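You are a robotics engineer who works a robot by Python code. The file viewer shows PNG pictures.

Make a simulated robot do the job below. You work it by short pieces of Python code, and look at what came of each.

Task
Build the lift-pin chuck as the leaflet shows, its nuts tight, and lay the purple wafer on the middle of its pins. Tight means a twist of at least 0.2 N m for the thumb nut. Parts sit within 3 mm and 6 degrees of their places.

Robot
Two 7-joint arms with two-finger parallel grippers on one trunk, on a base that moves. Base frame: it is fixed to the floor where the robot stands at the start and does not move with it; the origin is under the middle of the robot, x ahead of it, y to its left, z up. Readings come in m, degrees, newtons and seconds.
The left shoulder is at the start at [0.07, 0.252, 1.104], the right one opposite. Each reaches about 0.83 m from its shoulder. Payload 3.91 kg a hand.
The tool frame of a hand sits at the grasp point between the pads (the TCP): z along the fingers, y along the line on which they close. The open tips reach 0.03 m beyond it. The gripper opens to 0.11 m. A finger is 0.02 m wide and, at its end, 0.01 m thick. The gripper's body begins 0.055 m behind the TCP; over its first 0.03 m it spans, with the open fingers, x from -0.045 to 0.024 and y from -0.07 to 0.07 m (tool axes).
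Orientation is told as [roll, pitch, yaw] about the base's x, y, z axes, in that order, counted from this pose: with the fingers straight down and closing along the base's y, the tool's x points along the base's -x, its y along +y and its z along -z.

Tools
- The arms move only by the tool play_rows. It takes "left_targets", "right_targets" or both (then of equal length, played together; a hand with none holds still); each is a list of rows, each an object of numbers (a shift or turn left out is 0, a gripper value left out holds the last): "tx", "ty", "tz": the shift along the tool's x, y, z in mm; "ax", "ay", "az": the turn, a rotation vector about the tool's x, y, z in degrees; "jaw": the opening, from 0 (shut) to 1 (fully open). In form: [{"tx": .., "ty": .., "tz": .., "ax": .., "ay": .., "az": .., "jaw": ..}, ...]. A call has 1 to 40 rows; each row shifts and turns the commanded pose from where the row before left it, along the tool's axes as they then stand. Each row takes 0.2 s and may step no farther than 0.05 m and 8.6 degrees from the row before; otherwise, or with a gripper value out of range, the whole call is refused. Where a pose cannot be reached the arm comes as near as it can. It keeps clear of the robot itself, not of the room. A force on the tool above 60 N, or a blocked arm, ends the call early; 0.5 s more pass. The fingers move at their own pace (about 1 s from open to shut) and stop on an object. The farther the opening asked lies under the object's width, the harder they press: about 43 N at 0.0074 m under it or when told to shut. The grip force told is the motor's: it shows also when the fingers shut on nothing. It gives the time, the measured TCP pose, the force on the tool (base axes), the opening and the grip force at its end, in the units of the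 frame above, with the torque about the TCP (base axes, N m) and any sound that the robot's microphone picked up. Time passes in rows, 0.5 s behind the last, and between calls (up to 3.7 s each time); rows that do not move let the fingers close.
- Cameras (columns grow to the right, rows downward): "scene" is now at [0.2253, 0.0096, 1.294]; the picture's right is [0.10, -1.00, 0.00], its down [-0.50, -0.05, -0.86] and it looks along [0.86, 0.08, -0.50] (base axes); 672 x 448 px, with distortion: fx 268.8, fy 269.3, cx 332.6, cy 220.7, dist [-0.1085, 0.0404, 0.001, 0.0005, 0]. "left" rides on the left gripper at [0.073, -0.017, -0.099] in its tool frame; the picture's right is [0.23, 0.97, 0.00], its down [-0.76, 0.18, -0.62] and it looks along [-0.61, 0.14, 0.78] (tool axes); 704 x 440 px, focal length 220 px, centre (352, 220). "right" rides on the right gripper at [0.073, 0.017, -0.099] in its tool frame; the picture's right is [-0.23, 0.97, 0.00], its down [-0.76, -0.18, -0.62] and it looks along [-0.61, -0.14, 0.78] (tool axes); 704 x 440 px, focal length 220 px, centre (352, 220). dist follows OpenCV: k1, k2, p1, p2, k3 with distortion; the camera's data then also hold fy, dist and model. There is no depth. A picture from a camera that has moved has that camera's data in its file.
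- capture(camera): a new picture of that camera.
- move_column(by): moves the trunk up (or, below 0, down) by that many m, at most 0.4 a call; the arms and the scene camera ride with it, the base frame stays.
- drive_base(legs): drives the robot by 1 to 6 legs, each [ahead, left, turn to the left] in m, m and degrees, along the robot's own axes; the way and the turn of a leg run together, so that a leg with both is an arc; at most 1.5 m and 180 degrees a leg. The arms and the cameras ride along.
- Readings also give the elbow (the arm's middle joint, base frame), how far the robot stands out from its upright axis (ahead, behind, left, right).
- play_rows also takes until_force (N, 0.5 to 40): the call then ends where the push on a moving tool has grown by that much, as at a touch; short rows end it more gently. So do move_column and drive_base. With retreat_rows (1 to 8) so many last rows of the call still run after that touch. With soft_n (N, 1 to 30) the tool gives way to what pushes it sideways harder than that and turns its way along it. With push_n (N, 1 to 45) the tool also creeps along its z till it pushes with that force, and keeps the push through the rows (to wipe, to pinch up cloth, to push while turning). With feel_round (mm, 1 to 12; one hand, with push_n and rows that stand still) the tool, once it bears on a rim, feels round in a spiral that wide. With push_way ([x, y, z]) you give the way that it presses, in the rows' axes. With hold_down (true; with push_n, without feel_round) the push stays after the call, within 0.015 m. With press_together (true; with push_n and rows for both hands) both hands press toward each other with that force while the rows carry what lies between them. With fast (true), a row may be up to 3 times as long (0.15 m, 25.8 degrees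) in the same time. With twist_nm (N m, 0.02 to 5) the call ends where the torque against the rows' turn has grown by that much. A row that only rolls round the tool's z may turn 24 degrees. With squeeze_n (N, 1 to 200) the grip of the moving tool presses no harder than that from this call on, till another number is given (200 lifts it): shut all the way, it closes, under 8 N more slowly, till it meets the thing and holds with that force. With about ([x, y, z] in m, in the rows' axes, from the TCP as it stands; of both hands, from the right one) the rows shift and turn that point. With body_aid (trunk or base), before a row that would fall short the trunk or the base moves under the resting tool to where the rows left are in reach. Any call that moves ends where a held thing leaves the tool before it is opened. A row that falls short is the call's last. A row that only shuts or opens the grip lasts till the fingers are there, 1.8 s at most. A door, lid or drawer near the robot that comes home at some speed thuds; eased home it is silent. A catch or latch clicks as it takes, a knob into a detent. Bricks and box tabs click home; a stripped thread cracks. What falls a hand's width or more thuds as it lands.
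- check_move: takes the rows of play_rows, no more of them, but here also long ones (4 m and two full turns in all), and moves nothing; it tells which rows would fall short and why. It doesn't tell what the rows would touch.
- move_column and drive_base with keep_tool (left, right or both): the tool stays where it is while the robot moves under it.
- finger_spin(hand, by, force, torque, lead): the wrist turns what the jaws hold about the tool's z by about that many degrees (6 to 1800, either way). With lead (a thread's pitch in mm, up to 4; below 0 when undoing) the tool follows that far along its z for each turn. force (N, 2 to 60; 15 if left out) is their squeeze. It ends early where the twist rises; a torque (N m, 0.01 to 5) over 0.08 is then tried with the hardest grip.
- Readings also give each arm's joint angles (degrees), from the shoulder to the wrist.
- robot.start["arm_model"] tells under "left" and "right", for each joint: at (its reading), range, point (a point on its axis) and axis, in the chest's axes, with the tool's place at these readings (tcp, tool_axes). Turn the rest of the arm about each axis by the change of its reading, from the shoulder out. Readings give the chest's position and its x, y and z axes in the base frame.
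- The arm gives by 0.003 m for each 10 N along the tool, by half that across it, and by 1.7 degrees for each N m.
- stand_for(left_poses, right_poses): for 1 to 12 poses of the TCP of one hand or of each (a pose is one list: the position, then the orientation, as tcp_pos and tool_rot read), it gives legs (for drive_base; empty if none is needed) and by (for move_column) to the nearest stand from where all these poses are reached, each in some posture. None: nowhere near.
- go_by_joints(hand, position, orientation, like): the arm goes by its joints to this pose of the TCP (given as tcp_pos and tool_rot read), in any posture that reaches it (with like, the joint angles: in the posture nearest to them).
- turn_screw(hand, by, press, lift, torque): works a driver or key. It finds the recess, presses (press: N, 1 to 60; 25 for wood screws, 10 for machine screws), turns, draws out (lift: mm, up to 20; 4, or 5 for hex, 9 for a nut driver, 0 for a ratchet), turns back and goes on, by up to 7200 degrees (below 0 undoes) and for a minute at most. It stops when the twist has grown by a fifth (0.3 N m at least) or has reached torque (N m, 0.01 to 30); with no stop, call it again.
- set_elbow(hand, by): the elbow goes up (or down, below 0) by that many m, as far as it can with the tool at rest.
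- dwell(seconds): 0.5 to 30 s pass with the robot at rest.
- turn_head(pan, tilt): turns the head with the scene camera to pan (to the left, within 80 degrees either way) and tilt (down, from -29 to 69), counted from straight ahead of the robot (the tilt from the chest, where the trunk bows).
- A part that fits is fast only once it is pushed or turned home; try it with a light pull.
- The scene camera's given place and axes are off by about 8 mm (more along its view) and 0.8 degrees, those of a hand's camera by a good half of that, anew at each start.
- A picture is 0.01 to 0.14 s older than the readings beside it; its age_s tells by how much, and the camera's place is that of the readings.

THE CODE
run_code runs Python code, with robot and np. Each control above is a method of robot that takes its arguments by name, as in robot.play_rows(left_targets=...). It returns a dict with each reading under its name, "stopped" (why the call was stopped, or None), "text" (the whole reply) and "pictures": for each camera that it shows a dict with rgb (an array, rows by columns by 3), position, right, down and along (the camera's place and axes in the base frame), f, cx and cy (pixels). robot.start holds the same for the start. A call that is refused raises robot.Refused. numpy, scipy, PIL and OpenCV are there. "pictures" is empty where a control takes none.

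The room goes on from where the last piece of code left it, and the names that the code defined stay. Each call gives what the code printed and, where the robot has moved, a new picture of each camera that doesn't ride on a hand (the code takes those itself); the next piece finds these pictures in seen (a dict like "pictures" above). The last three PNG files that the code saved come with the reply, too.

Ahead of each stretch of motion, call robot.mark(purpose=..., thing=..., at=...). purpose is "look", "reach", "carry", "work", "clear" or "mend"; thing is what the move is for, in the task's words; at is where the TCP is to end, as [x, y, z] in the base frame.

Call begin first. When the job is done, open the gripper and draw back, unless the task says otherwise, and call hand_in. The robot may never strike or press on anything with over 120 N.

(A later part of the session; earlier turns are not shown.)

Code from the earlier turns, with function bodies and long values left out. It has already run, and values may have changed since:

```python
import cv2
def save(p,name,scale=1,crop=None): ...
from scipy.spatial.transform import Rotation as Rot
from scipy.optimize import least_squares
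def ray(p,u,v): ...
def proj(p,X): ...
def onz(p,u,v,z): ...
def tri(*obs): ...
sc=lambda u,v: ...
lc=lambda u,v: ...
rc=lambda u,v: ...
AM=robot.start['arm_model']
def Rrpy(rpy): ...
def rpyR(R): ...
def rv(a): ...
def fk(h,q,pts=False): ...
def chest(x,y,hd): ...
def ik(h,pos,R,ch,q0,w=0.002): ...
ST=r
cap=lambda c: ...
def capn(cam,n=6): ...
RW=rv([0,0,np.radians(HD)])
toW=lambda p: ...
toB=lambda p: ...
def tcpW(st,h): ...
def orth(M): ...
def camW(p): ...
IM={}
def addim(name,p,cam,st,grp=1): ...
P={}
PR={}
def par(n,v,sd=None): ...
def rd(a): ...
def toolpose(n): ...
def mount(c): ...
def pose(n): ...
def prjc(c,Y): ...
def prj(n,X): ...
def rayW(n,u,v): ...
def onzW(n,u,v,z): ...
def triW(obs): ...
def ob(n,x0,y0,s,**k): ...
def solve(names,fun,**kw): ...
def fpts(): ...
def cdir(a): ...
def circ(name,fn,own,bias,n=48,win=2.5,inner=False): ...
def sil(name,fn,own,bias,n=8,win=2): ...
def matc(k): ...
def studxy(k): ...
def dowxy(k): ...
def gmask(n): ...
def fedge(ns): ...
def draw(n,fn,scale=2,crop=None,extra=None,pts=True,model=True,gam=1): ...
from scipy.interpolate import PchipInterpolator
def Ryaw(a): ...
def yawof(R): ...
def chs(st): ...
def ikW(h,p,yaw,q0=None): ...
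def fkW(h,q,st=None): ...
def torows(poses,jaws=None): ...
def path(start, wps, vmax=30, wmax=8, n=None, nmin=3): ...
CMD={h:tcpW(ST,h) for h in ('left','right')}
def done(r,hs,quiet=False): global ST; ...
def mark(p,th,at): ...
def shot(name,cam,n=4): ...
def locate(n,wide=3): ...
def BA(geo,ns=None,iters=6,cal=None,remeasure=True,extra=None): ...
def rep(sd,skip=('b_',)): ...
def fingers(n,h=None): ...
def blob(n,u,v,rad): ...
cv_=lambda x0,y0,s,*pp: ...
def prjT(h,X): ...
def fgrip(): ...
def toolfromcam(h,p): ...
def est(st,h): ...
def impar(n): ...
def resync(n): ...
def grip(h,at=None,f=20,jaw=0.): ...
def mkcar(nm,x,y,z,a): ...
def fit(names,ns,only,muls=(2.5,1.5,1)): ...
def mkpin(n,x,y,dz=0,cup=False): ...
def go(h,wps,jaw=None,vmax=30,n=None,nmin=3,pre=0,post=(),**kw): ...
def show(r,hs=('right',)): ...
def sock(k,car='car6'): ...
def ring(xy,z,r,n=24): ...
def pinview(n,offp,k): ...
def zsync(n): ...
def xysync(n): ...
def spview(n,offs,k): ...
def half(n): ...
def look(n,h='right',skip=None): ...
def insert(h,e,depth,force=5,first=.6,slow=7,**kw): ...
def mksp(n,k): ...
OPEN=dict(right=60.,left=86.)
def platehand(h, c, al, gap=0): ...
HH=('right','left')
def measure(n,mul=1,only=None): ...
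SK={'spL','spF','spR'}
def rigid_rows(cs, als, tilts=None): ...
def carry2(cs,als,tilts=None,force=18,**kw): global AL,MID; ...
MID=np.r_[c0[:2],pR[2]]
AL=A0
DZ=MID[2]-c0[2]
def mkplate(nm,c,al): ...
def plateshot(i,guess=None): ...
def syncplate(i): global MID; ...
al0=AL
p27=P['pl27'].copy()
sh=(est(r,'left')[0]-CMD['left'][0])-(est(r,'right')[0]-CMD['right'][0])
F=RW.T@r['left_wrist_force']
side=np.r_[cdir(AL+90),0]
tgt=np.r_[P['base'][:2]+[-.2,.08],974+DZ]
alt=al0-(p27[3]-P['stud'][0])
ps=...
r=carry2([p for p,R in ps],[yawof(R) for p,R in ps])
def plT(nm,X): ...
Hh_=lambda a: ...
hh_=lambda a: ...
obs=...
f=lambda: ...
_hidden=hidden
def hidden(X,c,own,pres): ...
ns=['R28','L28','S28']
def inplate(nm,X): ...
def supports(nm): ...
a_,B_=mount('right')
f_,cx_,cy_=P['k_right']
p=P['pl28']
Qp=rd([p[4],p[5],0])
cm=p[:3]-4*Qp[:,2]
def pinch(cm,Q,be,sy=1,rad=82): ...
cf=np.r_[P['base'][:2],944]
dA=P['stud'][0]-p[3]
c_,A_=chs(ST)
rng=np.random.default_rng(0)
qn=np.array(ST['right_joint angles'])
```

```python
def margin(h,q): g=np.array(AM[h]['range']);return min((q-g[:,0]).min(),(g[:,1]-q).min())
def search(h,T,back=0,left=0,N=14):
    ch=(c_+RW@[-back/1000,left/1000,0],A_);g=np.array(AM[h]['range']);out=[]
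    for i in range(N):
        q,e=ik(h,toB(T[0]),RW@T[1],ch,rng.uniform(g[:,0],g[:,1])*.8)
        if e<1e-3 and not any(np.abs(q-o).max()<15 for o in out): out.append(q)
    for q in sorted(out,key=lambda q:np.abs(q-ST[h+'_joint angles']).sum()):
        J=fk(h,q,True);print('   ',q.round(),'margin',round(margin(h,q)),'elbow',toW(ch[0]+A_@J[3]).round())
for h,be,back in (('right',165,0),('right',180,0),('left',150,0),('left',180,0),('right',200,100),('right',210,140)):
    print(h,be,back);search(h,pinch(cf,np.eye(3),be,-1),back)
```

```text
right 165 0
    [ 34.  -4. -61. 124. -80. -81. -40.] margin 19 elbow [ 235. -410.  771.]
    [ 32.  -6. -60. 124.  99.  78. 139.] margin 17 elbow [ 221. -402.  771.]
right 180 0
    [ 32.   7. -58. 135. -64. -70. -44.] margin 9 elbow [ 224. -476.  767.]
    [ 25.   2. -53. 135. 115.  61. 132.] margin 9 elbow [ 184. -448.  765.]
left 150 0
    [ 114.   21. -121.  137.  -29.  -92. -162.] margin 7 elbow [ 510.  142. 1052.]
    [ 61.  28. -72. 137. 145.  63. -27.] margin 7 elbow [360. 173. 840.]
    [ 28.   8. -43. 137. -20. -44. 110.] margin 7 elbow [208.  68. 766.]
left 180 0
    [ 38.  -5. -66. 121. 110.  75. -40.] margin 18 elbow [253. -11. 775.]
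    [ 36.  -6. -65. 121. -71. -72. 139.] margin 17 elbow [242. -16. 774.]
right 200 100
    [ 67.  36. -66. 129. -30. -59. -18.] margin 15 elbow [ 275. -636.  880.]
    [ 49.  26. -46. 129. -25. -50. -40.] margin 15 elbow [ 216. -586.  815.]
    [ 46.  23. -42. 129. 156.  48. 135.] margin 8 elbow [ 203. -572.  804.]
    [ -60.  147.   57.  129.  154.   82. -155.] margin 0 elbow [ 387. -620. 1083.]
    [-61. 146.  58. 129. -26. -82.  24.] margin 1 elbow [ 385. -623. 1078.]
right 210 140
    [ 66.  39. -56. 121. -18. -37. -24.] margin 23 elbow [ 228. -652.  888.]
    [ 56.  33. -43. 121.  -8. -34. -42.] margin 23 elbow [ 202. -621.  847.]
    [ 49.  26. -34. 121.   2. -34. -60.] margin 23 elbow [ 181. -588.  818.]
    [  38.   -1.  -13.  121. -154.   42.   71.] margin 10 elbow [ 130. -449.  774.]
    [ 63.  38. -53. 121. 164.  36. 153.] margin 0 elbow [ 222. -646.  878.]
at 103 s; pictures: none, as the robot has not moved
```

```python
for back,left in ((0,0),(60,0),(60,40),(100,0),(100,50),(140,30)):
  ch=(c_+RW@[-back/1000,left/1000,0],A_)
  for be in (160,170,180,190):
    sy=-1;T0=pinch(cm,Qp,be,sy);Tp=pinch(cm,Qp,be,sy,122);T1=pinch(cf,np.eye(3),be+dA,sy)
    q,e=ik('right',toB(T0[0]),RW@T0[1],ch,[150,-10,-125,120,-125,105,-120]);qp,ep=ik('right',toB(Tp[0]),RW@Tp[1],ch,q)
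    q1,e1=ik('right',toB(T1[0]),RW@T1[1],ch,q)
    print(back,left,be,[round(x*1000,1) for x in (ep,e,e1)],[round(margin('right',x)) for x in (qp,q,q1)],q.round(),q1.round())
```

```text
0 0 160 [np.float64(37.3), np.float64(18.0), np.float64(8.4)] [0, 0, 0] [ 150.  -23. -125.  118. -119.  115. -124.] [ 150.  -23. -138.  133. -135.  115. -100.]
0 0 170 [np.float64(17.7), np.float64(0.1), np.float64(4.3)] [0, 0, 0] [ 151.  -23. -127.  125. -125.  115. -120.] [ 151.  -23. -145.  139. -147.  115.  -96.]
0 0 180 [np.float64(0.7), np.float64(0.1), np.float64(17.1)] [0, 1, 0] [ 150.  -16. -129.  134. -138.  114. -122.] [ 149.  -13. -147.  144. -164.  115. -106.]
0 0 190 [np.float64(11.9), np.float64(0.1), np.float64(49.5)] [0, 3, 0] [ 151.   -9. -132.  141. -153.  110. -125.] [ 151.  -14. -147.  144. -164.  113. -105.]
60 0 160 [np.float64(12.5), np.float64(0.0), np.float64(0.0)] [0, 0, 1] [ 144.  -21. -129.  109. -128.  115. -131.] [ 143.  -13. -140.  126. -150.  114. -113.]
60 0 170 [np.float64(0.0), np.float64(0.0), np.float64(0.1)] [0, 4, 0] [ 147.  -15. -130.  119. -137.  111. -130.] [ 144.   -8. -145.  132. -164.  111. -113.]
60 0 180 [np.float64(0.0), np.float64(0.0), np.float64(29.1)] [4, 9, 0] [ 148.   -9. -132.  127. -148.  106. -131.] [ 150.   -9. -147.  135. -164.  105. -110.]
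60 0 190 [np.float64(0.1), np.float64(0.0), np.float64(62.9)] [4, 2, 0] [ 149.   -0. -134.  134. -162.  100. -134.] [ 154.   -9. -147.  137. -164.  100. -109.]
60 40 160 [np.float64(1.0), np.float64(0.0), np.float64(0.1)] [0, 1, 1] [ 146.  -17. -132.  116. -128.  114. -127.] [ 145.   -9. -145.  131. -152.  114. -109.]
60 40 170 [np.float64(0.0), np.float64(0.0), np.float64(13.0)] [1, 4, 0] [ 148.  -12. -133.  125. -138.  111. -126.] [ 146.   -4. -147.  136. -164.  112. -112.]
60 40 180 [np.float64(0.1), np.float64(0.0), np.float64(46.2)] [4, 9, 0] [ 150.   -5. -136.  133. -152.  106. -128.] [ 150.   -3. -147.  139. -164.  106. -112.]
60 40 190 [np.float64(5.7), np.float64(0.1), np.float64(79.9)] [0, 0, 0] [ 154.   -0. -143.  138. -164.   98. -126.] [ 154.   -2. -147.  141. -164.  100. -113.]
100 0 160 [np.float64(0.0), np.float64(0.0), np.float64(0.0)] [0, 4, 6] [ 142.  -18. -130.  103. -134.  111. -137.] [ 142.   -8. -140.  120. -155.  109. -119.]
100 0 170 [np.float64(0.0), np.float64(0.0), np.float64(3.7)] [4, 9, 0] [ 145.  -12. -131.  113. -142.  106. -136.] [ 146.   -7. -147.  126. -164.  103. -113.]
100 0 180 [np.float64(0.0), np.float64(0.0), np.float64(36.9)] [9, 11, 0] [ 146.   -5. -133.  122. -153.  100. -136.] [ 150.   -6. -147.  129. -164.   98. -113.]
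100 0 190 [np.float64(0.1), np.float64(0.1), np.float64(70.8)] [2, 0, 0] [ 149.    1. -137.  128. -164.   92. -135.] [ 154.   -5. -147.  131. -164.   92. -114.]
100 50 160 [np.float64(0.0), np.float64(0.0), np.float64(0.1)] [1, 5, 2] [ 145.  -13. -134.  112. -134.  110. -132.] [ 144.   -3. -145.  126. -160.  109. -115.]
100 50 170 [np.float64(0.0), np.float64(0.0), np.float64(23.6)] [5, 9, 0] [ 147.   -7. -135.  121. -145.  106. -131.] [ 147.   -1. -147.  130. -164.  104. -115.]
100 50 180 [np.float64(0.0), np.float64(0.0), np.float64(56.9)] [9, 6, 0] [ 148.    1. -138.  128. -158.  101. -134.] [ 151.    1. -147.  133. -164.   98. -116.]
100 50 190 [np.float64(0.4), np.float64(5.6), np.float64(90.4)] [0, 0, 0] [ 157.   -1. -147.  133. -164.   89. -124.] [ 155.    3. -147.  134. -164.   91. -118.]
140 30 160 [np.float64(0.0), np.float64(0.0), np.float64(0.0)] [4, 9, 2] [ 141.  -12. -133.  102. -139.  106. -139.] [ 141.   -1. -143.  118. -162.  103. -122.]
140 30 170 [np.float64(0.0), np.float64(0.0), np.float64(21.3)] [9, 13, 0] [ 144.   -6. -134.  112. -148.  101. -138.] [ 147.   -2. -147.  122. -164.   96. -117.]
140 30 180 [np.float64(0.0), np.float64(0.0), np.float64(54.4)] [9, 5, 0] [ 146.    2. -136.  119. -159.   94. -139.] [ 150.    0. -147.  124. -164.   90. -118.]
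140 30 190 [np.float64(0.1), np.float64(4.0), np.float64(87.5)] [0, 0, 0] [ 156.   -2. -147.  124. -164.   82. -125.] [ 154.    3. -147.  126. -164.   82. -121.]
at 103 s; pictures: none, as the robot has not moved
```

```python
print('peg top',triW([('R28',460/2,291/2),('R20',308/2,92/2),('R19',841/2,334/2),('R17',364/2,356/2)]))
def boxpts(x,y,z,st=4):
    g=np.stack(np.meshgrid(*[np.linspace(a,b,max(2,int(abs(b-a)/st)+1)) for a,b in (x,y,z)],indexing='ij'),-1);m=np.zeros(g.shape[:3],bool);m[[0,-1]]=1;m[:,[0,-1]]=1;m[:,:,[0,-1]]=1;return g[m]
def cloud(h,w):
    s=1 if h=='right' else -1;w=w/2
    C=dict(fing=np.vstack([boxpts((-10,10),(k*w,k*(w+10)),(5,30),2.5) for k in (1,-1)]+[boxpts((-10,10),(k*w,k*(w+15)),(-55,5),2.5) for k in (1,-1)]),
      body=np.vstack([boxpts((-45,24),(-56,56),(-85,-55)),boxpts((-45,35),(-56,56),(-105,-85))]),cam=boxpts((55,110),(-8*s,48*s),(-135,-85)),
      wrist=np.vstack([ring((0,0),z,45,36) for z in range(-150,-100,6)]+[ring((0,0),-190+62*np.sin(a),62*np.cos(a),36) for a in np.linspace(-1.5,1.5,15)]))
    return C
def dcyl(X,x,y,z0,z1,r):
    a=np.linalg.norm(X[:,:2]-[x,y],axis=1)-r;b=np.maximum(z0-X[:,2],X[:,2]-z1);return np.hypot(np.maximum(a,0),np.maximum(b,0))+np.minimum(np.maximum(a,b),0)
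def obst():
    O=dict(mat=(634,-252,800,886.6,400),base=(*P['base'][:2],880,902,80),wafer=(*P['wafer'][:2],908,911.5,50))
    for k in range(3): O['stud'+'FLR'[k]]=(*studxy(k),900,958,3);O['sp'+'FLR'[k]]=(*studxy(k),900,938,8.2)
    for n in ('pinA','pinB','pinC'): O[n]=(*P[n][:2],900,968.3,2)
    for i in '123': O['cup'+i]=(*P['pin'+i][:2],880,894,10.3);O['peg'+i]=(*P['sp'+i],880,899,3)
    return O
def clear(h,poses,ws,plate=None,lim=12):
    res={};O=obst()
    for i,((t,R),w) in enumerate(zip(poses,ws)):
        for part,X in cloud(h,w).items():
            X=X@R.T+t;D={n:dcyl(X,*o).min() for n,o in O.items()}
            if plate: D['plate']=dcyl(inplate(plate,X),0,0,0,8,78).min()
            for n,d in D.items():
                if d<lim: res.setdefault((part,n),[]).append((i,round(float(d),1)))
    for k,v in res.items(): print('  ',k,v)
def pinch(cm,Q,be,al=76,s=28):
    z=-Q@np.r_[cdir(be),0];y=Q[:,2];return cm-z*al+s*(Q@np.r_[cdir(be+90),0]),np.array([np.cross(y,z),y,z]).T
BE=244.;Tp=pinch(cm,Qp,BE,118);T0=pinch(cm,Qp,BE);T1=pinch(np.r_[cf[:2],952],np.eye(3),BE+dA);Th=pinch(np.r_[cf[:2],978],np.eye(3),BE+dA)
def path2(start,wps,fr,Rend,n):
    # positions through wps; the turn (one axis) has reached fr at each of them
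    K=np.array([np.r_[start[0],0]]+[np.r_[p,f] for p,f in zip(wps,fr)]);w=Rot.from_matrix(Rend@start[1].T).as_rotvec();D=np.diff(K,axis=0)
    L=np.r_[0,np.cumsum(np.maximum(np.linalg.norm(D[:,:3],axis=1)/14,D[:,3]*np.degrees(np.linalg.norm(w))/7.5))];f=PchipInterpolator(L/L[-1],K)
    e=np.minimum(1,np.minimum(np.arange(n)+.7,np.arange(n)[::-1]+.7)/2.5);Q=f(np.clip(np.r_[0,np.cumsum(e)]/e.sum(),0,1))
    print('max turn',(np.diff(Q[:,3])*np.degrees(np.linalg.norm(w))).max().round(1),'max step',np.linalg.norm(np.diff(Q[:,:3],axis=0),axis=1).max().round(1))
    return [(q[:3],rv(w*q[3])@start[1]) for q in Q]
for h,n in (('right','R28'),('left','L28')): CMD[h]=toolpose(n)
p=CMD['right'][0]
psR=path2(CMD['right'],[p+[-16,-16,5],[545,-338,1008],Tp[0]],[.02,.5,1],Tp[1],24)
q=np.array(ST['right_joint angles'])
for T in psR[4::4]+[T0,Th,T1]:
    q,e=ik('right',toB(T[0]),RW@T[1],chs(ST),q);J=fk('right',q,True);print(T[0].round(),q.round(),round(e,4),toW(c_+A_@J[3]).round(),toW(c_+A_@J[5]).round())
ws=[60]*9+[45,35]+[26]*14
clear('right',psR+[pinch(cm,Qp,BE,97),T0],ws+[26,26],'pl28');print('final');clear('right',[Th,T1,T1],[8,8,32])
JR=[None]*len(psR);JR[7]=26
print(robot.check_move(right_targets=torows(psR+[T0,Th,T1],JR+[None]*3))['text'])
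```

```text
peg top [ 578.1209 -377.6056  898.2631]
max turn 5.6 max step 8.9
[ 530. -303.  994.] [ 132.   36.  -87.  127.  -87.   85. -113.] 0.0 [ 473. -633. 1162.] [ 495. -326. 1179.]
[ 534. -323. 1002.] [ 124.   47.  -79.  130.  -87.   80. -113.] 0.0 [ 443. -682. 1125.] [ 500. -383. 1179.]
[ 542. -337. 1008.] [ 110.   58.  -66.  132.  -87.   66. -111.] 0.0 [ 395. -726. 1075.] [ 502. -448. 1156.]
[ 554. -338. 1006.] [  95.   63.  -58.  133.  -88.   51. -109.] 0.0 [ 360. -744. 1041.] [ 503. -482. 1119.]
[ 573. -338.  998.] [  83.   65.  -54.  132.  -89.   34. -107.] 0.0 [ 334. -752. 1016.] [ 506. -500. 1070.]
[ 590. -337.  988.] [  77.   65.  -56.  130.  -90.   19. -106.] 0.0 [ 325. -751. 1000.] [ 509. -504. 1027.]
[ 608. -300.  980.] [  77.   56.  -56.  126. -104.   23.  -95.] 0.0 [ 358. -721.  971.] [ 527. -467. 1018.]
[ 630. -333.  978.] [  54.   32.  -17.  108.  -68.   58. -146.] 0.0 [ 338. -631.  851.] [ 597. -520.  978.]
[ 630. -333.  952.] [  50.   24.  -10.  106.  -74.   66. -147.] 0.0 [ 326. -592.  822.] [ 597. -520.  952.]
   ('fing', 'studR') [(0, 5.3), (1, 7.8), (20, 10.0), (21, 5.8), (22, 3.5), (23, 4.7), (24, 5.8), (25, 5.1), (26, 5.1)]
   ('fing', 'plate') [(0, 0.4), (1, 2.9), (2, 9.0), (25, 9.0), (26, 9.0)]
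   ('fing', 'pinB') [(26, 5.4)]
final
   ('body', 'mat') [(1, 9.4), (2, 9.4)]
   ('body', 'cup1') [(1, 2.0), (2, 2.0)]
   ('body', 'cup2') [(1, 2.0), (2, 2.0)]
   ('body', 'peg2') [(1, -1.0), (2, -1.0)]
   ('wrist', 'mat') [(1, 3.4), (2, 3.4)]
   ('wrist', 'cup3') [(1, 10.9), (2, 10.9)]
   ('wrist', 'peg3') [(1, 8.3), (2, 8.3)]
every row is in reach
at 103 s; pictures: scene
```

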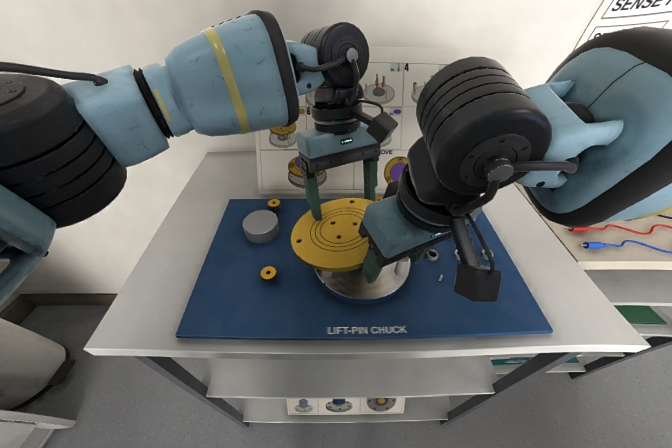

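```python
T0=pinch(cm,Qp,BE,77,29);Tp=pinch(cm,Qp,BE,120,29);Tp=(Tp[0]+Qp[:,2]*4,Tp[1])
psR=path2(CMD['right'],[p+[-16,-16,5],[550,-340,1012],Tp[0]],[.02,.55,1],Tp[1],20);JR=[None]*len(psR);JR[6]=26
clear('right',psR,[60]*7+[45,35]+[26]*12,'pl28')
mark('mend','gold top plate',T0[0])
r=done(robot.play_rows(right_targets=torows(psR,JR)),HH);CMD['right']=psR[-1];print('elbow',toW(r['right_elbow']),est(r,'right')[0]-Tp[0])
def plateshot(i,g,wide=2,hide=None):
    nm='pl%d'%i;ns=['R%d'%i,'L%d'%i,'S%d'%i]
    for n,c in zip(ns,('right','left','scene')): shot(n,c);IM[n]['pres'].add(nm);IM[n]['skip']=set(SK)|{nm}
    mkplate(nm,g[:3],g[3]);P[nm][4:]=g[4:];PR[nm]=(P[nm].copy(),PR[nm][1])
    for n in ns[1:]: locate(n,2);IM[n]['skip']=set(SK)
    fit([nm],ns[1:],{nm},(wide,1.5,1));sd=BA([nm],ns[1:],cal=[]);sd=BA([nm],ns[1:],cal=[]);rep(sd);return P[nm]
SK|={'pinA','pinB','pinC','car7'}
plateshot(29,P['pl28']);draw('L29','l.png',2,gam=.7);draw('R29','r.png',2,gam=.7,model=False,extra=np.vstack([plT('pl29',ring((0,0),z,78.1,60)) for z in (0,-8)]))
```

```text
max turn 6.9 max step 9.7
   ('fing', 'studR') [(0, 5.3), (1, 8.4), (18, 8.6), (19, 8.2), (20, 9.0)]
   ('fing', 'plate') [(0, 0.4), (1, 3.4), (2, 10.8)]
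t 107.5 stopped None {}
right [ 590.5  -337.39  993.4 ] [ 78.2   1.  -25.8] F [ 0.8 -0.3  0.6] M [0.02 0.   0.  ] w 0.0265 g 0.0 q [92.2, 67.9, -72.4, 129.9, -84.6, 12.7, -107.8]
left [ 672.54 -222.64  990.3 ] [ 0.  12.3 25.6] F [ 1.3 -0.7  0.4] M [ 0.02 -0.03  0.03] w 0.086 g 0.3 q [128.0, 4.7, -89.6, 63.4, -71.0, 95.7, -94.4]
elbow [ 334.1859 -758.4205 1038.1   ] [-0.6689  0.9483  0.2784]
L29 d [ 0.76 -0.04 -0.09  0.16  0.01  0.01] 70 0.56
S29 d [ 0.82 -0.53  0.61  0.    0.1   0.06] 170 0.62
{'pl29': array([ 615.91, -219.26,  968.24,  -15.73,  -10.06,    5.74])} 377 0.7
pl29 [ 615.82 -219.03  968.32  -15.74  -10.09    5.7 ] +- [0.22 0.15 0.18 0.12 0.12 0.11]
d_L29 [ 0.69  0.23  0.01  0.09  0.02 -0.01] +- [0.22 0.15 0.16 0.04 0.06 0.05]
d_S29 [ 0.47 -0.37  0.28  0.    0.04  0.03] +- [0.42 0.52 0.47 0.05 0.07 0.06]
at 108 s; pictures: scene, l.png, r.png
```

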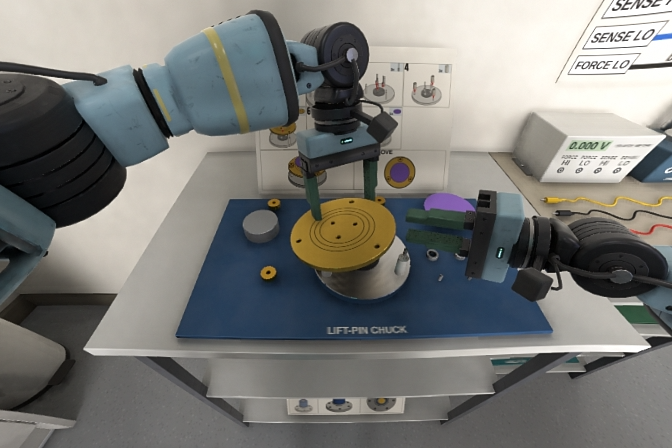

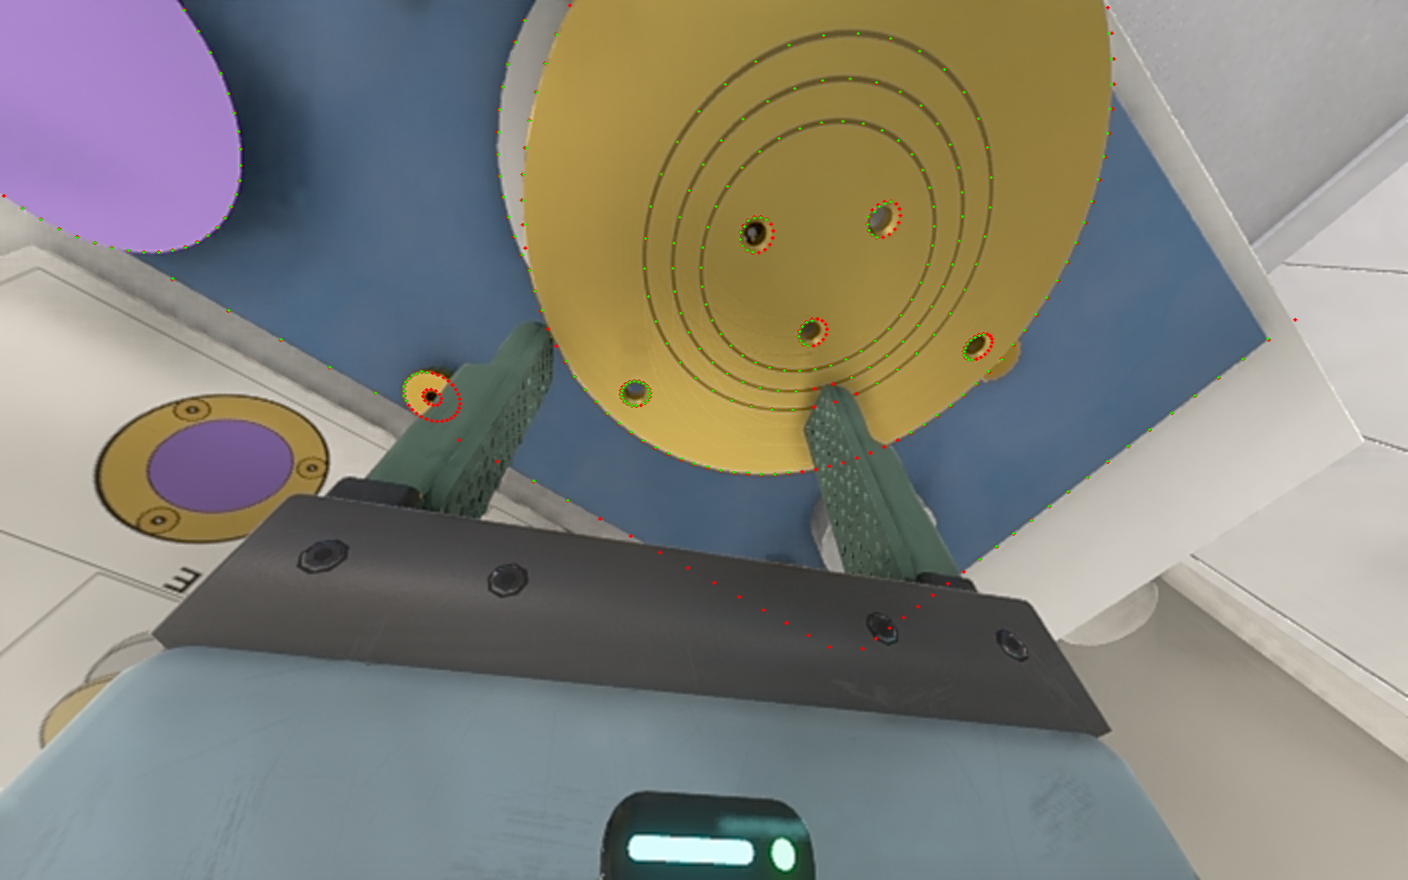

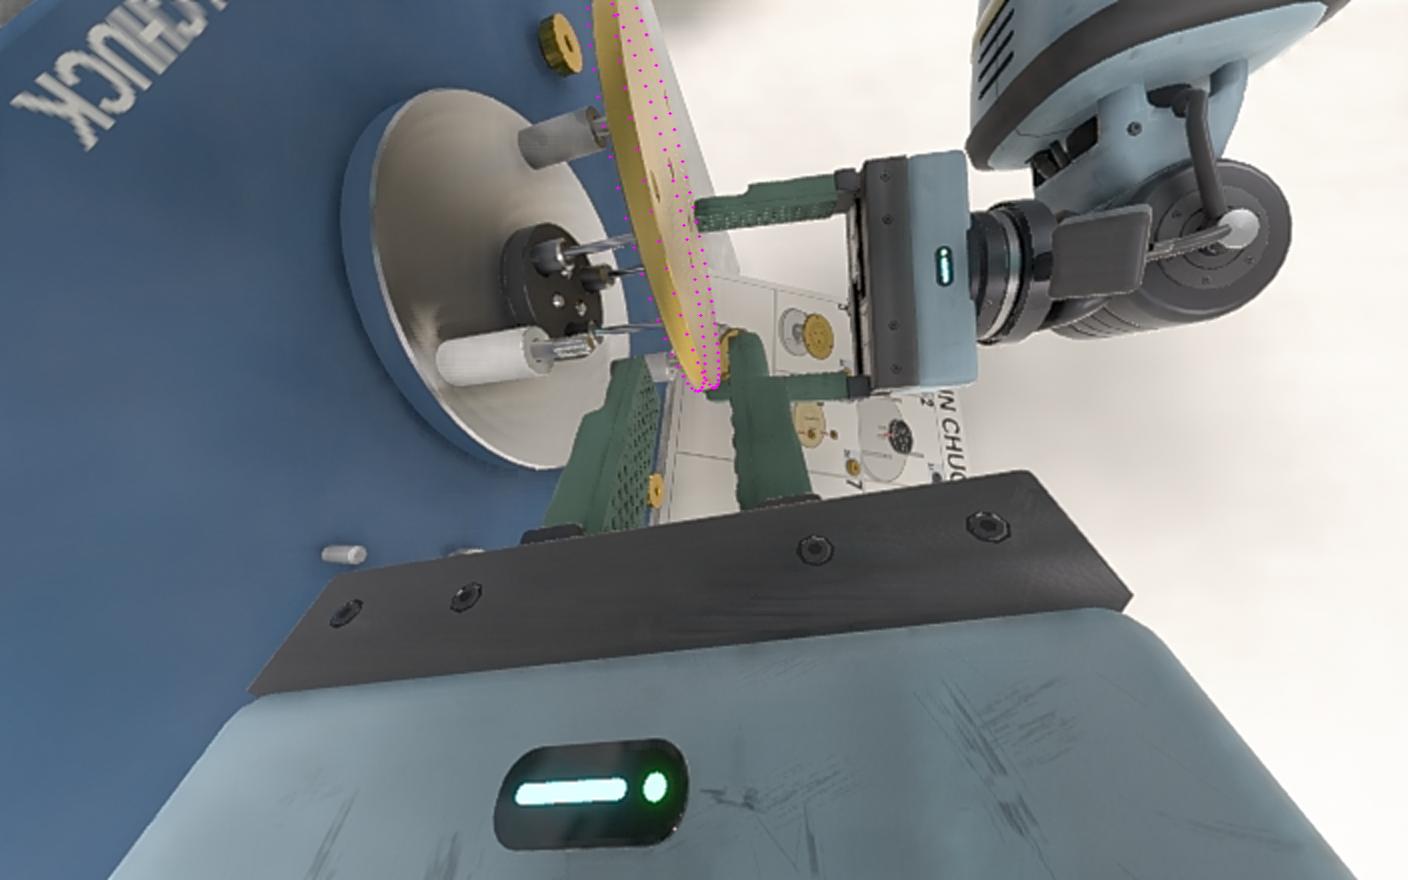

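```python
def ikz(h,T,ez,q0):
    c,A=chs(ST);g=np.array(AM[h]['range'])
    def f(q):
        p,R=fkW(h,q);return np.r_[p-T[0],200*cv2.Rodrigues(T[1]@R.T)[0].ravel(),.1*(toW(c+A@fk(h,q,True)[3])[2]-ez)]
    s=least_squares(f,np.clip(q0,g[:,0]+1,g[:,1]-1),bounds=(g[:,0],g[:,1]));return s.x,np.abs(s.fun).max()
q=np.array(ST['right_joint angles'])
for T,ez in ((Tp,1080),(Tp,1130),(T0,1120),(Th,1080),(T1,1060),(T1,1020),(T1,1100)):
    q,e=ikz('right',T,ez,q);print(T[0].round(),ez,q.round(),round(e,2))
IM['R29']['skip']=set(SK)|{'mat','stud0'};locate('R29',2);print(toolpose('R29')[0]-Tp[0])
draw('R29','r.png',12,(240,100,345,190),gam=.6,model=False,extra=np.vstack([ring(P[n][:2],926.8,6,12) for n in ('pinA','pinB','pinC')]+[[[*P[n][:2],z] for z in range(930,969,4)] for n in ('pinA','pinB','pinC')]+[ring(P['car7'][:2],914.2,30,40)]))
```

```text
[ 591. -338.  992.] 1080 [ 114.   69.  -97.  130.  -70.    4. -120.] 0.0
[ 591. -338.  992.] 1130 [ 123.   68. -108.  130.  -16.    1. -172.] 3.08
[ 609. -301.  980.] 1120 [ 130.   58. -118.  126.  -65.   -8. -120.] 0.0
[ 630. -333.  978.] 1080 [ 117.   58. -108.  108. -158.  -34.  -35.] 0.0
[ 630. -333.  952.] 1060 [ 111.   58. -104.  106. -160.  -34.  -36.] 0.0
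[ 630. -333.  952.] 1020 [ 107.   58. -100.  106. -164.  -34.  -33.] 3.02
[ 630. -333.  952.] 1100 [ 124.   54. -122.  106. -143.  -39.  -49.] 0.0
R29 d [ 0.41 -0.12 -1.08 -0.07  0.    0.05] 119 0.68
[-0.2571  0.8295 -0.8061]
at 108 s; pictures: r.png
```

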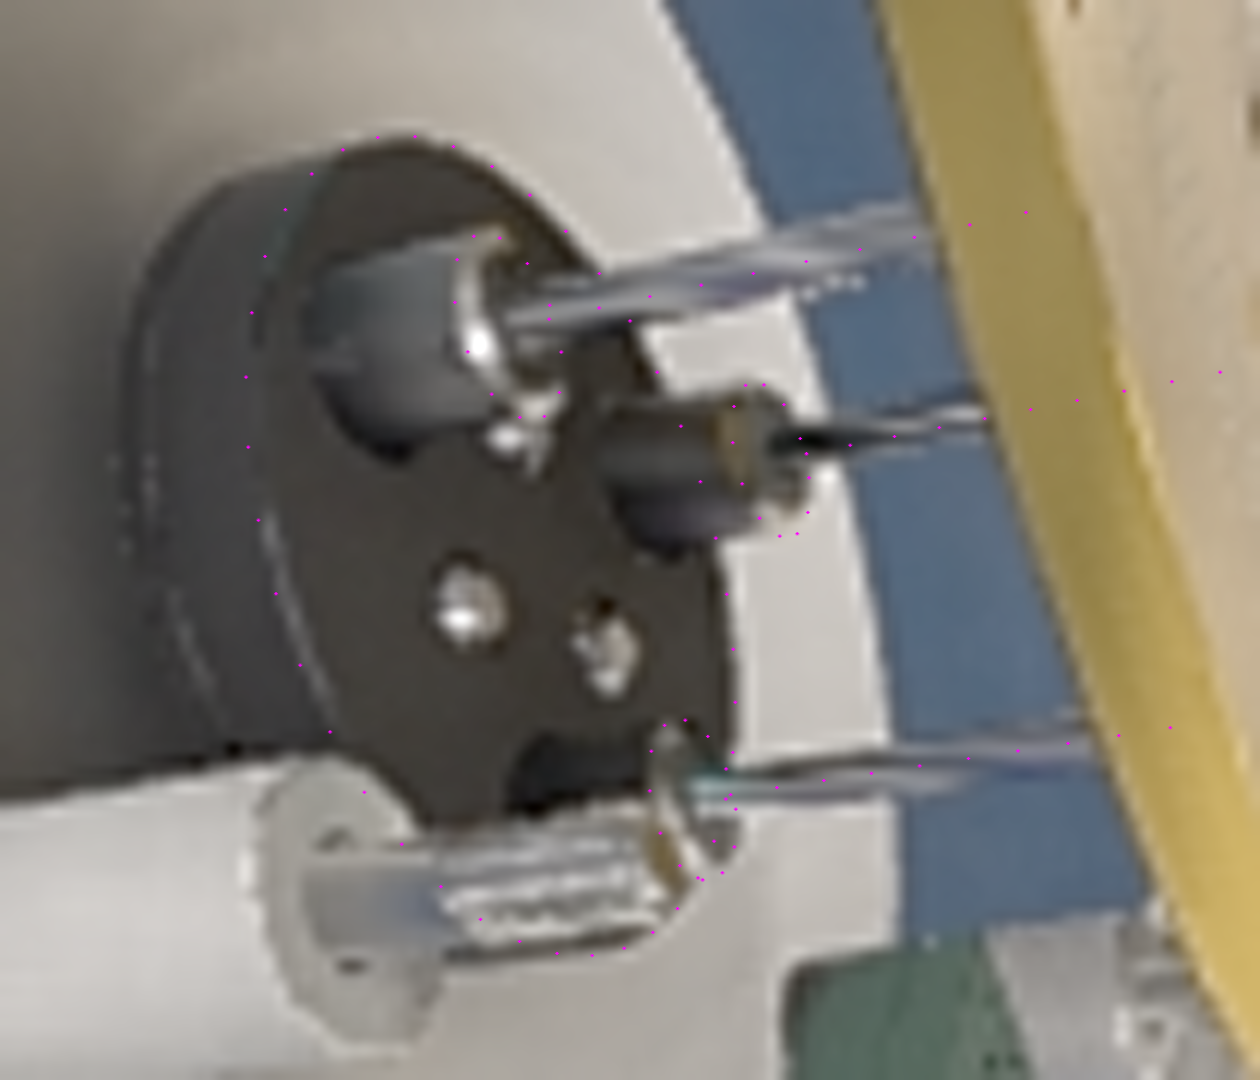

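```python
def miss(T):
    q,e=ik('right',toB(T[0]),RW@T[1],chs(ST),ST['right_joint angles'],w=1e-5);c,A=chs(ST);J=np.array([toW(c+A@j) for j in fk('right',q,True)]);s,e_,w=J[1],J[3],J[5]
    ax=(w-s)/np.linalg.norm(w-s);fa=(w-J[4])/np.linalg.norm(w-J[4])
    return np.degrees(np.arccos(ax@T[1][:,2])-np.arccos(ax@fa))
p=P['pl29'];Qp=rd([p[4],p[5],0]);cm=p[:3]-4*Qp[:,2];dA=P['stud'][0]-p[3]
print('now',miss(fkW('right',ST['right_joint angles'])))
for al in (120,115,110,105,100,90,77): print(al,round(miss(pinch(cm+3*Qp[:,2],Qp,BE,al,29)),2))
q=np.array([135,60,-125,128,-90,-12,-95.])
for T,ez in ((pinch(cm,Qp,BE,108,29),1170),(T0,1160),(Th,1140),(T1,1120),(T1,1140)):
    q,e=ikz('right',T,ez,q);print(T[0].round(),ez,q.round(),round(e,2))
```

```text
now 1.7219127381088293
120 1.39
115 0.77
110 0.17
105 -0.41
100 -0.98
90 -2.07
77 -3.38
[ 595. -328.  986.] 1170 [ 147.   58. -139.  129.  -87.  -17.  -96.] 0.0
[ 609. -301.  980.] 1160 [ 141.   53. -132.  126.  -75.  -16. -106.] 0.0
[ 630. -333.  978.] 1140 [ 136.   52. -133.  108. -134.  -41.  -53.] 0.0
[ 630. -333.  952.] 1120 [ 130.   52. -131.  106. -136.  -42.  -55.] 0.0
[ 630. -333.  952.] 1140 [ 135.   49. -138.  106. -129.  -45.  -60.] 0.0
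at 108 s; pictures: none, as the robot has not moved
```

```python
Tm=pinch(cm+2.5*Qp[:,2],Qp,BE,108.5,30);p0=CMD['right']
r=done(robot.play_rows(right_targets=torows([p0,((p0[0]+Tm[0])/2,Tm[1]),Tm])),('right',));CMD['right']=Tm;print(miss(fkW('right',ST['right_joint angles'])),toW(r['right_elbow']))
r=done(robot.set_elbow(hand='right',by=float(1.165-r['right_elbow'][2])),HH);print(toW(r['right_elbow']),est(r,'right')[0]-Tm[0],np.degrees(Rot.from_matrix(est(r,'right')[1]@Tm[1].T).as_rotvec()))
```

```text
t 108.6 stopped None {}
right [ 595.33 -327.12  988.8 ] [ 78.3   0.6 -26.2] F [-0.5  1.1 -0.7] M [ 0.01 -0.03 -0.03] w 0.0265 g 0.1 q [92.8, 65.9, -73.7, 129.2, -93.4, 12.0, -100.0]
-0.20897175674591703 [ 343.1932 -749.5713 1034.5   ]
t 109.8 stopped None {'right hand out of reach, approached as far as the arm can': 'row 1'}
right [ 594.95 -327.74  989.4 ] [ 78.4   0.4 -26.1] F [-0.5  0.4  0.2] M [-0.04  0.02 -0.01] w 0.0265 g 0.0 q [117.8, 66.1, -102.7, 129.0, -93.8, 1.0, -95.5]
left [ 672.54 -222.64  990.6 ] [ 0.  12.3 25.6] F [ 0.3  1.  -0.1] M [-0.   -0.04 -0.01] w 0.086 g 0.0 q [127.7, 4.7, -89.7, 63.4, -71.0, 95.5, -94.5]
[ 355.4287 -750.8131 1090.3   ] [-0.599   1.0347  0.3313] [-0.1723 -0.1958 -0.0318]
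at 110 s; pictures: scene
```

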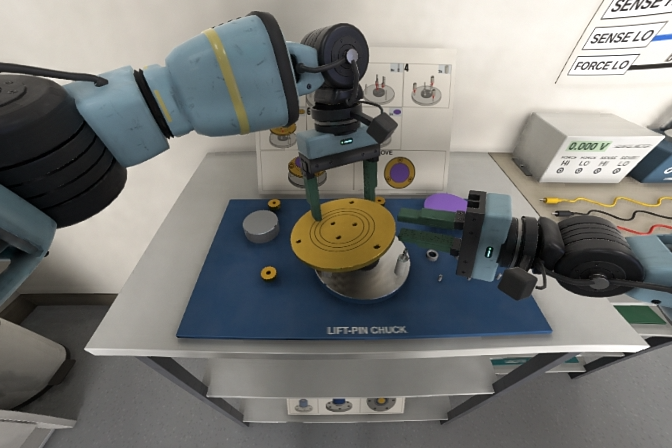

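```python
try:
    r=done(robot.set_elbow(hand='right',by=.075),('right',));print(toW(r['right_elbow']),est(r,'right')[0]-Tm[0],np.degrees(Rot.from_matrix(est(r,'right')[1]@Tm[1].T).as_rotvec()))
except robot.Refused as ex_: print(ex_)
```

```text
t 110.5 stopped None {'right hand out of reach, approached as far as the arm can': 'row 1'}
right [ 595.84 -327.17  989.4 ] [ 78.3   0.6 -26. ] F [0.1 0.5 0.1] M [ 0.01 -0.02  0.  ] w 0.0265 g 0.0 q [118.4, 66.0, -103.8, 128.9, -93.9, 0.5, -95.3]
[ 357.9931 -752.386  1094.3   ] [-0.4463  1.1236  0.3781] [-0.1619 -0.0012 -0.0087]
at 111 s; pictures: scene
```

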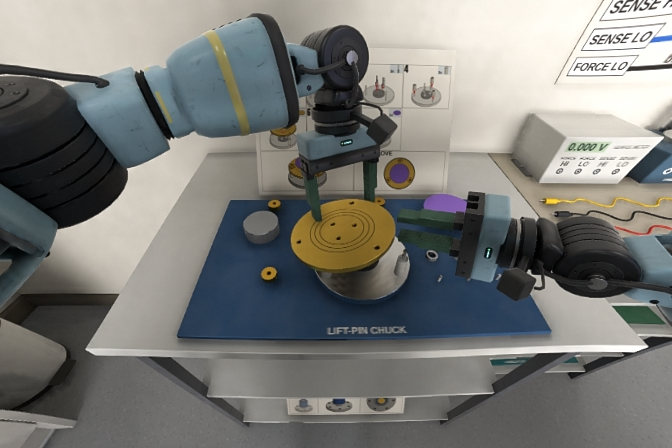

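```python
Tm2=(Tm[0]-1.5*Qp[:,2],Tm[1]@rd([-4,0,0]))
r=done(robot.play_rows(right_targets=torows([Tm,((Tm[0]+Tm2[0])/2,Tm[1]@rd([-2,0,0])),Tm2])),('right',));CMD['right']=Tm2;print(toW(r['right_elbow']))
if r['right_joint angles'][5]<-2:
    r=done(robot.set_elbow(hand='right',by=float(1.17-r['right_elbow'][2])),('right',))
print(toW(r['right_elbow']),est(r,'right')[0]-Tm2[0],np.degrees(Rot.from_matrix(est(r,'right')[1]@Tm2[1].T).as_rotvec()))
```

```text
t 111.3 stopped None {}
right [ 595.93 -329.38  988.9 ] [ 82.5   0.6 -26.1] F [ 0.2  0.3 -0.4] M [-0.01  0.02  0.02] w 0.0265 g 0.0 q [124.2, 65.0, -113.5, 128.3, -97.1, -8.8, -92.9]
[ 358.9301 -751.3033 1104.5   ]
t 112.5 stopped None {}
right [ 595.92 -329.06  988.9 ] [ 82.4   0.7 -26.1] F [-0.6 -0.5  0.1] M [ 0.01 -0.    0.03] w 0.0265 g 0.0 q [146.6, 56.5, -141.0, 128.3, -88.8, -23.4, -95.4]
[ 382.9974 -725.2559 1172.4   ] [-0.3568  0.6123  1.2422] [-0.0365 -0.0808 -0.0134]
at 112 s; pictures: scene
```

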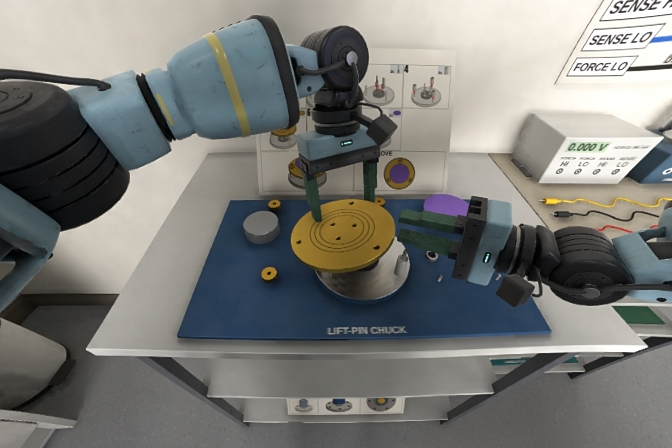

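```python
T0=pinch(cm,Qp,BE,77,29);ps=path2(Tm2,[pinch(cm+Qp[:,2],Qp,BE,92,30)[0],T0[0]],[.8,1],T0[1],7)
r=done(robot.play_rows(right_targets=torows(ps),until_force=4),('right',));CMD['right']=T0;print(toW(r['right_elbow']))
plateshot(30,P['pl29']);IM['R30']['skip']=set(SK)|{'mat','stud0','pl30'};locate('R30',2);t,R=toolpose('R30')
print('tool in plate',inplate('pl30',t+R@[0,0,17])-[0,0,4],inplate('pl30',est(r,'right')[0]+R@[0,0,17])-[0,0,4],np.degrees(Rot.from_matrix(T0[1].T@R).as_rotvec()))
draw('R30','r.png',4,(200,50,500,260),gam=.7,model=False,extra=np.vstack([plT('pl30',ring((0,0),z,78.1,60)) for z in (0,-8)]))
```

```text
max turn 1.2 max step 6.4
t 114.7 stopped None {}
right [ 610.42 -299.01  979.7 ] [ 78.2   0.9 -26.3] F [-0.2 -0.6  0.3] M [-0.04 -0.02  0.01] w 0.0265 g 0.0 q [137.6, 54.1, -128.5, 126.1, -73.1, -14.4, -109.6]
[ 400.7478 -718.9303 1155.    ]
L30 d [ 0.34 -0.55 -1.06  0.14  0.02  0.  ] 71 0.57
S30 d [ 0.87 -0.72  0.68 -0.    0.08  0.11] 135 0.64
{'pl30': array([ 616.18, -218.64,  968.22,  -15.8 ,  -10.46,    5.99])} 344 0.66
pl30 [ 616.11 -218.42  968.29  -15.82  -10.48    5.92] +- [0.23 0.16 0.19 0.12 0.12 0.11]
d_L30 [ 0.31 -0.31 -0.94  0.07  0.04 -0.02] +- [0.23 0.16 0.16 0.04 0.06 0.05]
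d_S30 [ 0.36 -0.31  0.31 -0.02  0.01  0.06] +- [0.47 0.56 0.45 0.06 0.07 0.06]
R30 d [-0.54 -1.56 -1.36  0.03 -0.01  0.09] 45 0.89
tool in plate [[ 18.2514 -64.6238  -0.662 ]] [[ 18.2733 -63.2863   1.0028]] [0.2143 0.0045 0.2192]
at 115 s; pictures: scene, r.png
```

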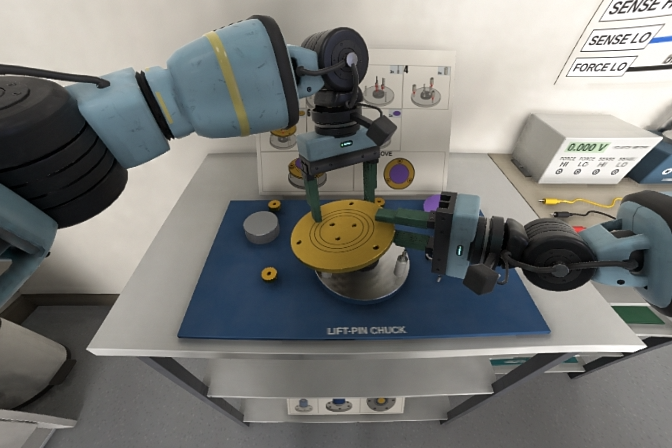

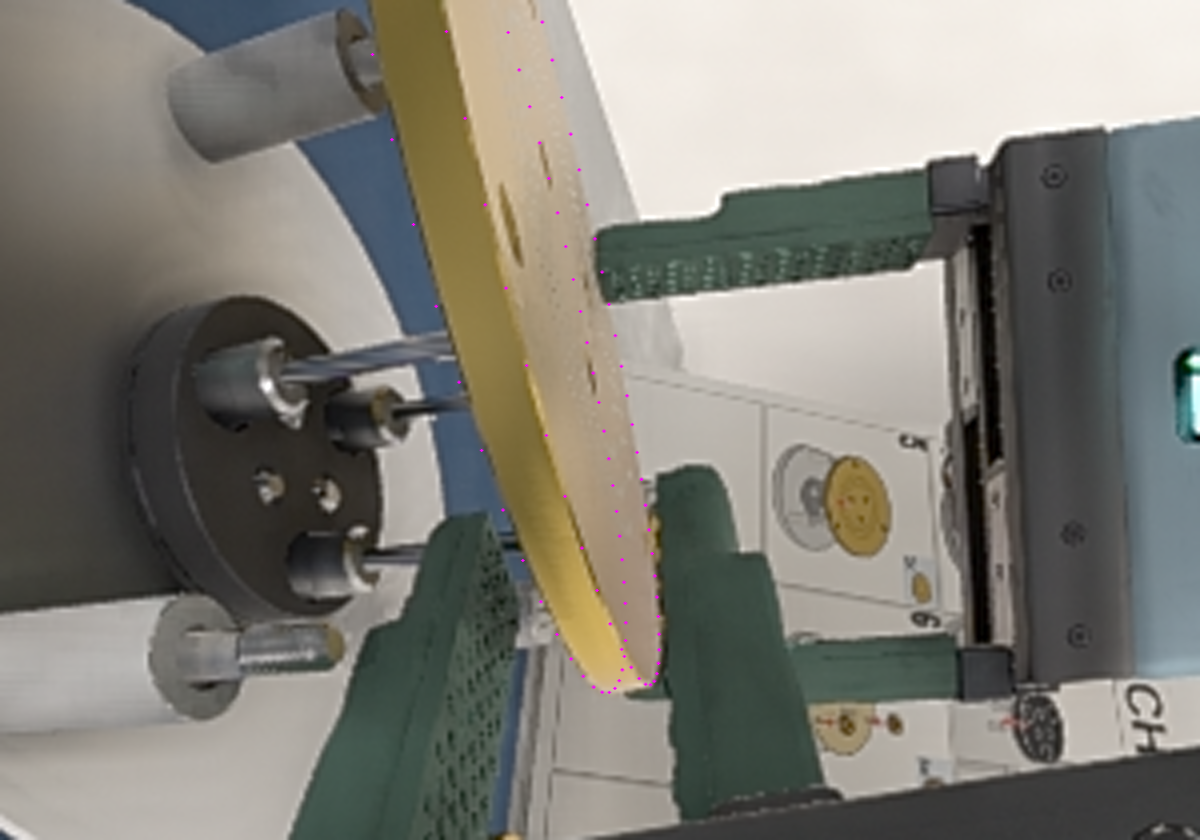

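```python
r=done(robot.play_rows(right_targets=[{'jaw':0.}],squeeze_n=200),HH)
assert .004<r['right_gripper_width']<.009
pl=CMD['left'];mark('clear','gold top plate',pl[0]+[3,-3,55])
go('left',[(pl[0]+[3,-3,12],pl[1]),(pl[0]+[3,-3,55],pl[1])],vmax=16)
plateshot(31,P['pl30'])
t,R=est(ST,'right');p=P['pl31'];Q=rd([p[4],p[5],0]);INR=[R.T@(p[:3]-t),R.T@Q@rd([0,0,p[3]])];print(INR)
def guess():
    t,R=est(ST,'right');M=R@INR[1];n=M[:,2];tl=np.degrees(np.cross([0,0,1],n))[:2];tl=tl*np.arccos(n[2])/max(np.hypot(*n[:2]),1e-9);Y=rd([*tl,0]).T@M
    return np.r_[t+R@INR[0],np.degrees(np.arctan2(Y[1,0],Y[0,0])),tl]
CMD['right']=(t,CMD['right'][1]);Tl=(t+[0,0,4],Q.T@CMD['right'][1]@rd([-.7,0,0]))
mark('mend','gold top plate',Tl[0])
ps=path2(CMD['right'],[Tl[0]],[1],Tl[1],8);r=done(robot.play_rows(right_targets=torows(ps)),('right',));CMD['right']=Tl;print(toW(r['right_elbow']),guess())
plateshot(32,guess(),3);draw('L32','l.png',2,gam=.7);draw('R32','r.png',4,(200,50,500,260),gam=.7,model=False,extra=np.vstack([plT('pl32',ring((0,0),z,78.1,60)) for z in (0,-8)]))
```

```text
t 115.2 stopped None {'left_mean force': [-0.16, 0.06, 0.73], 'right_mean force': [0.08, 0.07, 0.27]}
right [ 610.26 -298.85  979.9 ] [ 78.2   0.8 -26.2] F [-0.6 -0.5  0.7] M [ 0.05 -0.1  -0.03] w 0.0081 g 43.2 q [137.6, 54.1, -128.6, 126.1, -73.2, -14.5, -109.6]
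left [ 672.41 -222.7   990.3 ] [ 0.  12.1 25.5] F [ 0.5 -0.7  0.1] M [-0.02 -0.   -0.02] w 0.086 g 0.1 q [127.5, 4.7, -90.2, 63.3, -70.8, 95.1, -94.7]
t 116.7 stopped None {}
left [ 675.89 -226.52 1047.  ] [ 0.  12.1 25.5] F [ 0.2 -0.4 -0.1] M [ 0.04 -0.   -0.02] w 0.086 g 0.1 q [132.1, 2.0, -87.5, 57.3, -68.6, 100.7, -96.1]
  rows 6 est [ 675.62 -226.23 1047.2 ] off aim [-0.48 -0.53  2.5 ]
L31 d [ 0.51 -0.01 -1.29  0.05  0.06  0.02] 104 0.64
S31 d [ 1.01 -0.68  0.71  0.    0.11  0.09] 182 0.7
{'pl31': array([ 616.19, -218.47,  968.2 ,  -15.55,  -10.15,    5.85])} 390 0.59
pl31 [ 616.2  -218.39  968.05  -15.57  -10.07    5.72] +- [0.18 0.14 0.19 0.12 0.15 0.13]
d_L31 [ 0.58  0.03 -1.3   0.05  0.06  0.  ] +- [0.22 0.17 0.15 0.04 0.06 0.04]
d_S31 [ 0.35 -0.28  0.21 -0.01  0.01  0.05] +- [0.43 0.53 0.44 0.05 0.06 0.06]
[array([29.1436,  2.8569, 76.1115]), array([[-0.9832,  0.1823,  0.0028],
       [ 0.0033,  0.0023,  1.    ],
       [ 0.1823,  0.9832, -0.0029]])]
max turn 2.1 max step 0.7
t 118.5 stopped None {}
right [ 609.39 -300.06  982.7 ] [ 90.    0.1 -25.9] F [ 0.8 -0.5 -4.1] M [-0.28  0.04 -0.06] w 0.0081 g 43.1 q [125.4, 56.4, -120.9, 124.1, -89.0, -23.7, -102.2]
[ 399.9049 -720.7686 1109.5   ] [ 616.633  -218.5701  986.4607  -15.4429    0.0911   -0.1081]
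L32 d [ 0.06 -0.36 -0.97  0.07  0.06 -0.01] 93 0.55
S32 d [ 1.11 -0.78  0.87 -0.    0.11  0.1 ] 149 0.69
{'pl32': array([ 615.93, -218.1 ,  985.32,  -15.45,   -0.56,    0.44])} 390 0.64
pl32 [ 615.96 -218.    985.13  -15.49   -0.48    0.24] +- [0.21 0.15 0.21 0.11 0.15 0.14]
d_L32 [ 0.18 -0.27 -0.98  0.05  0.08 -0.03] +- [0.24 0.17 0.17 0.04 0.06 0.05]
d_S32 [ 0.37 -0.34  0.12 -0.01 -0.    0.04] +- [0.45 0.53 0.49 0.06 0.07 0.06]
at 118 s; pictures: scene, l.png, r.png
```

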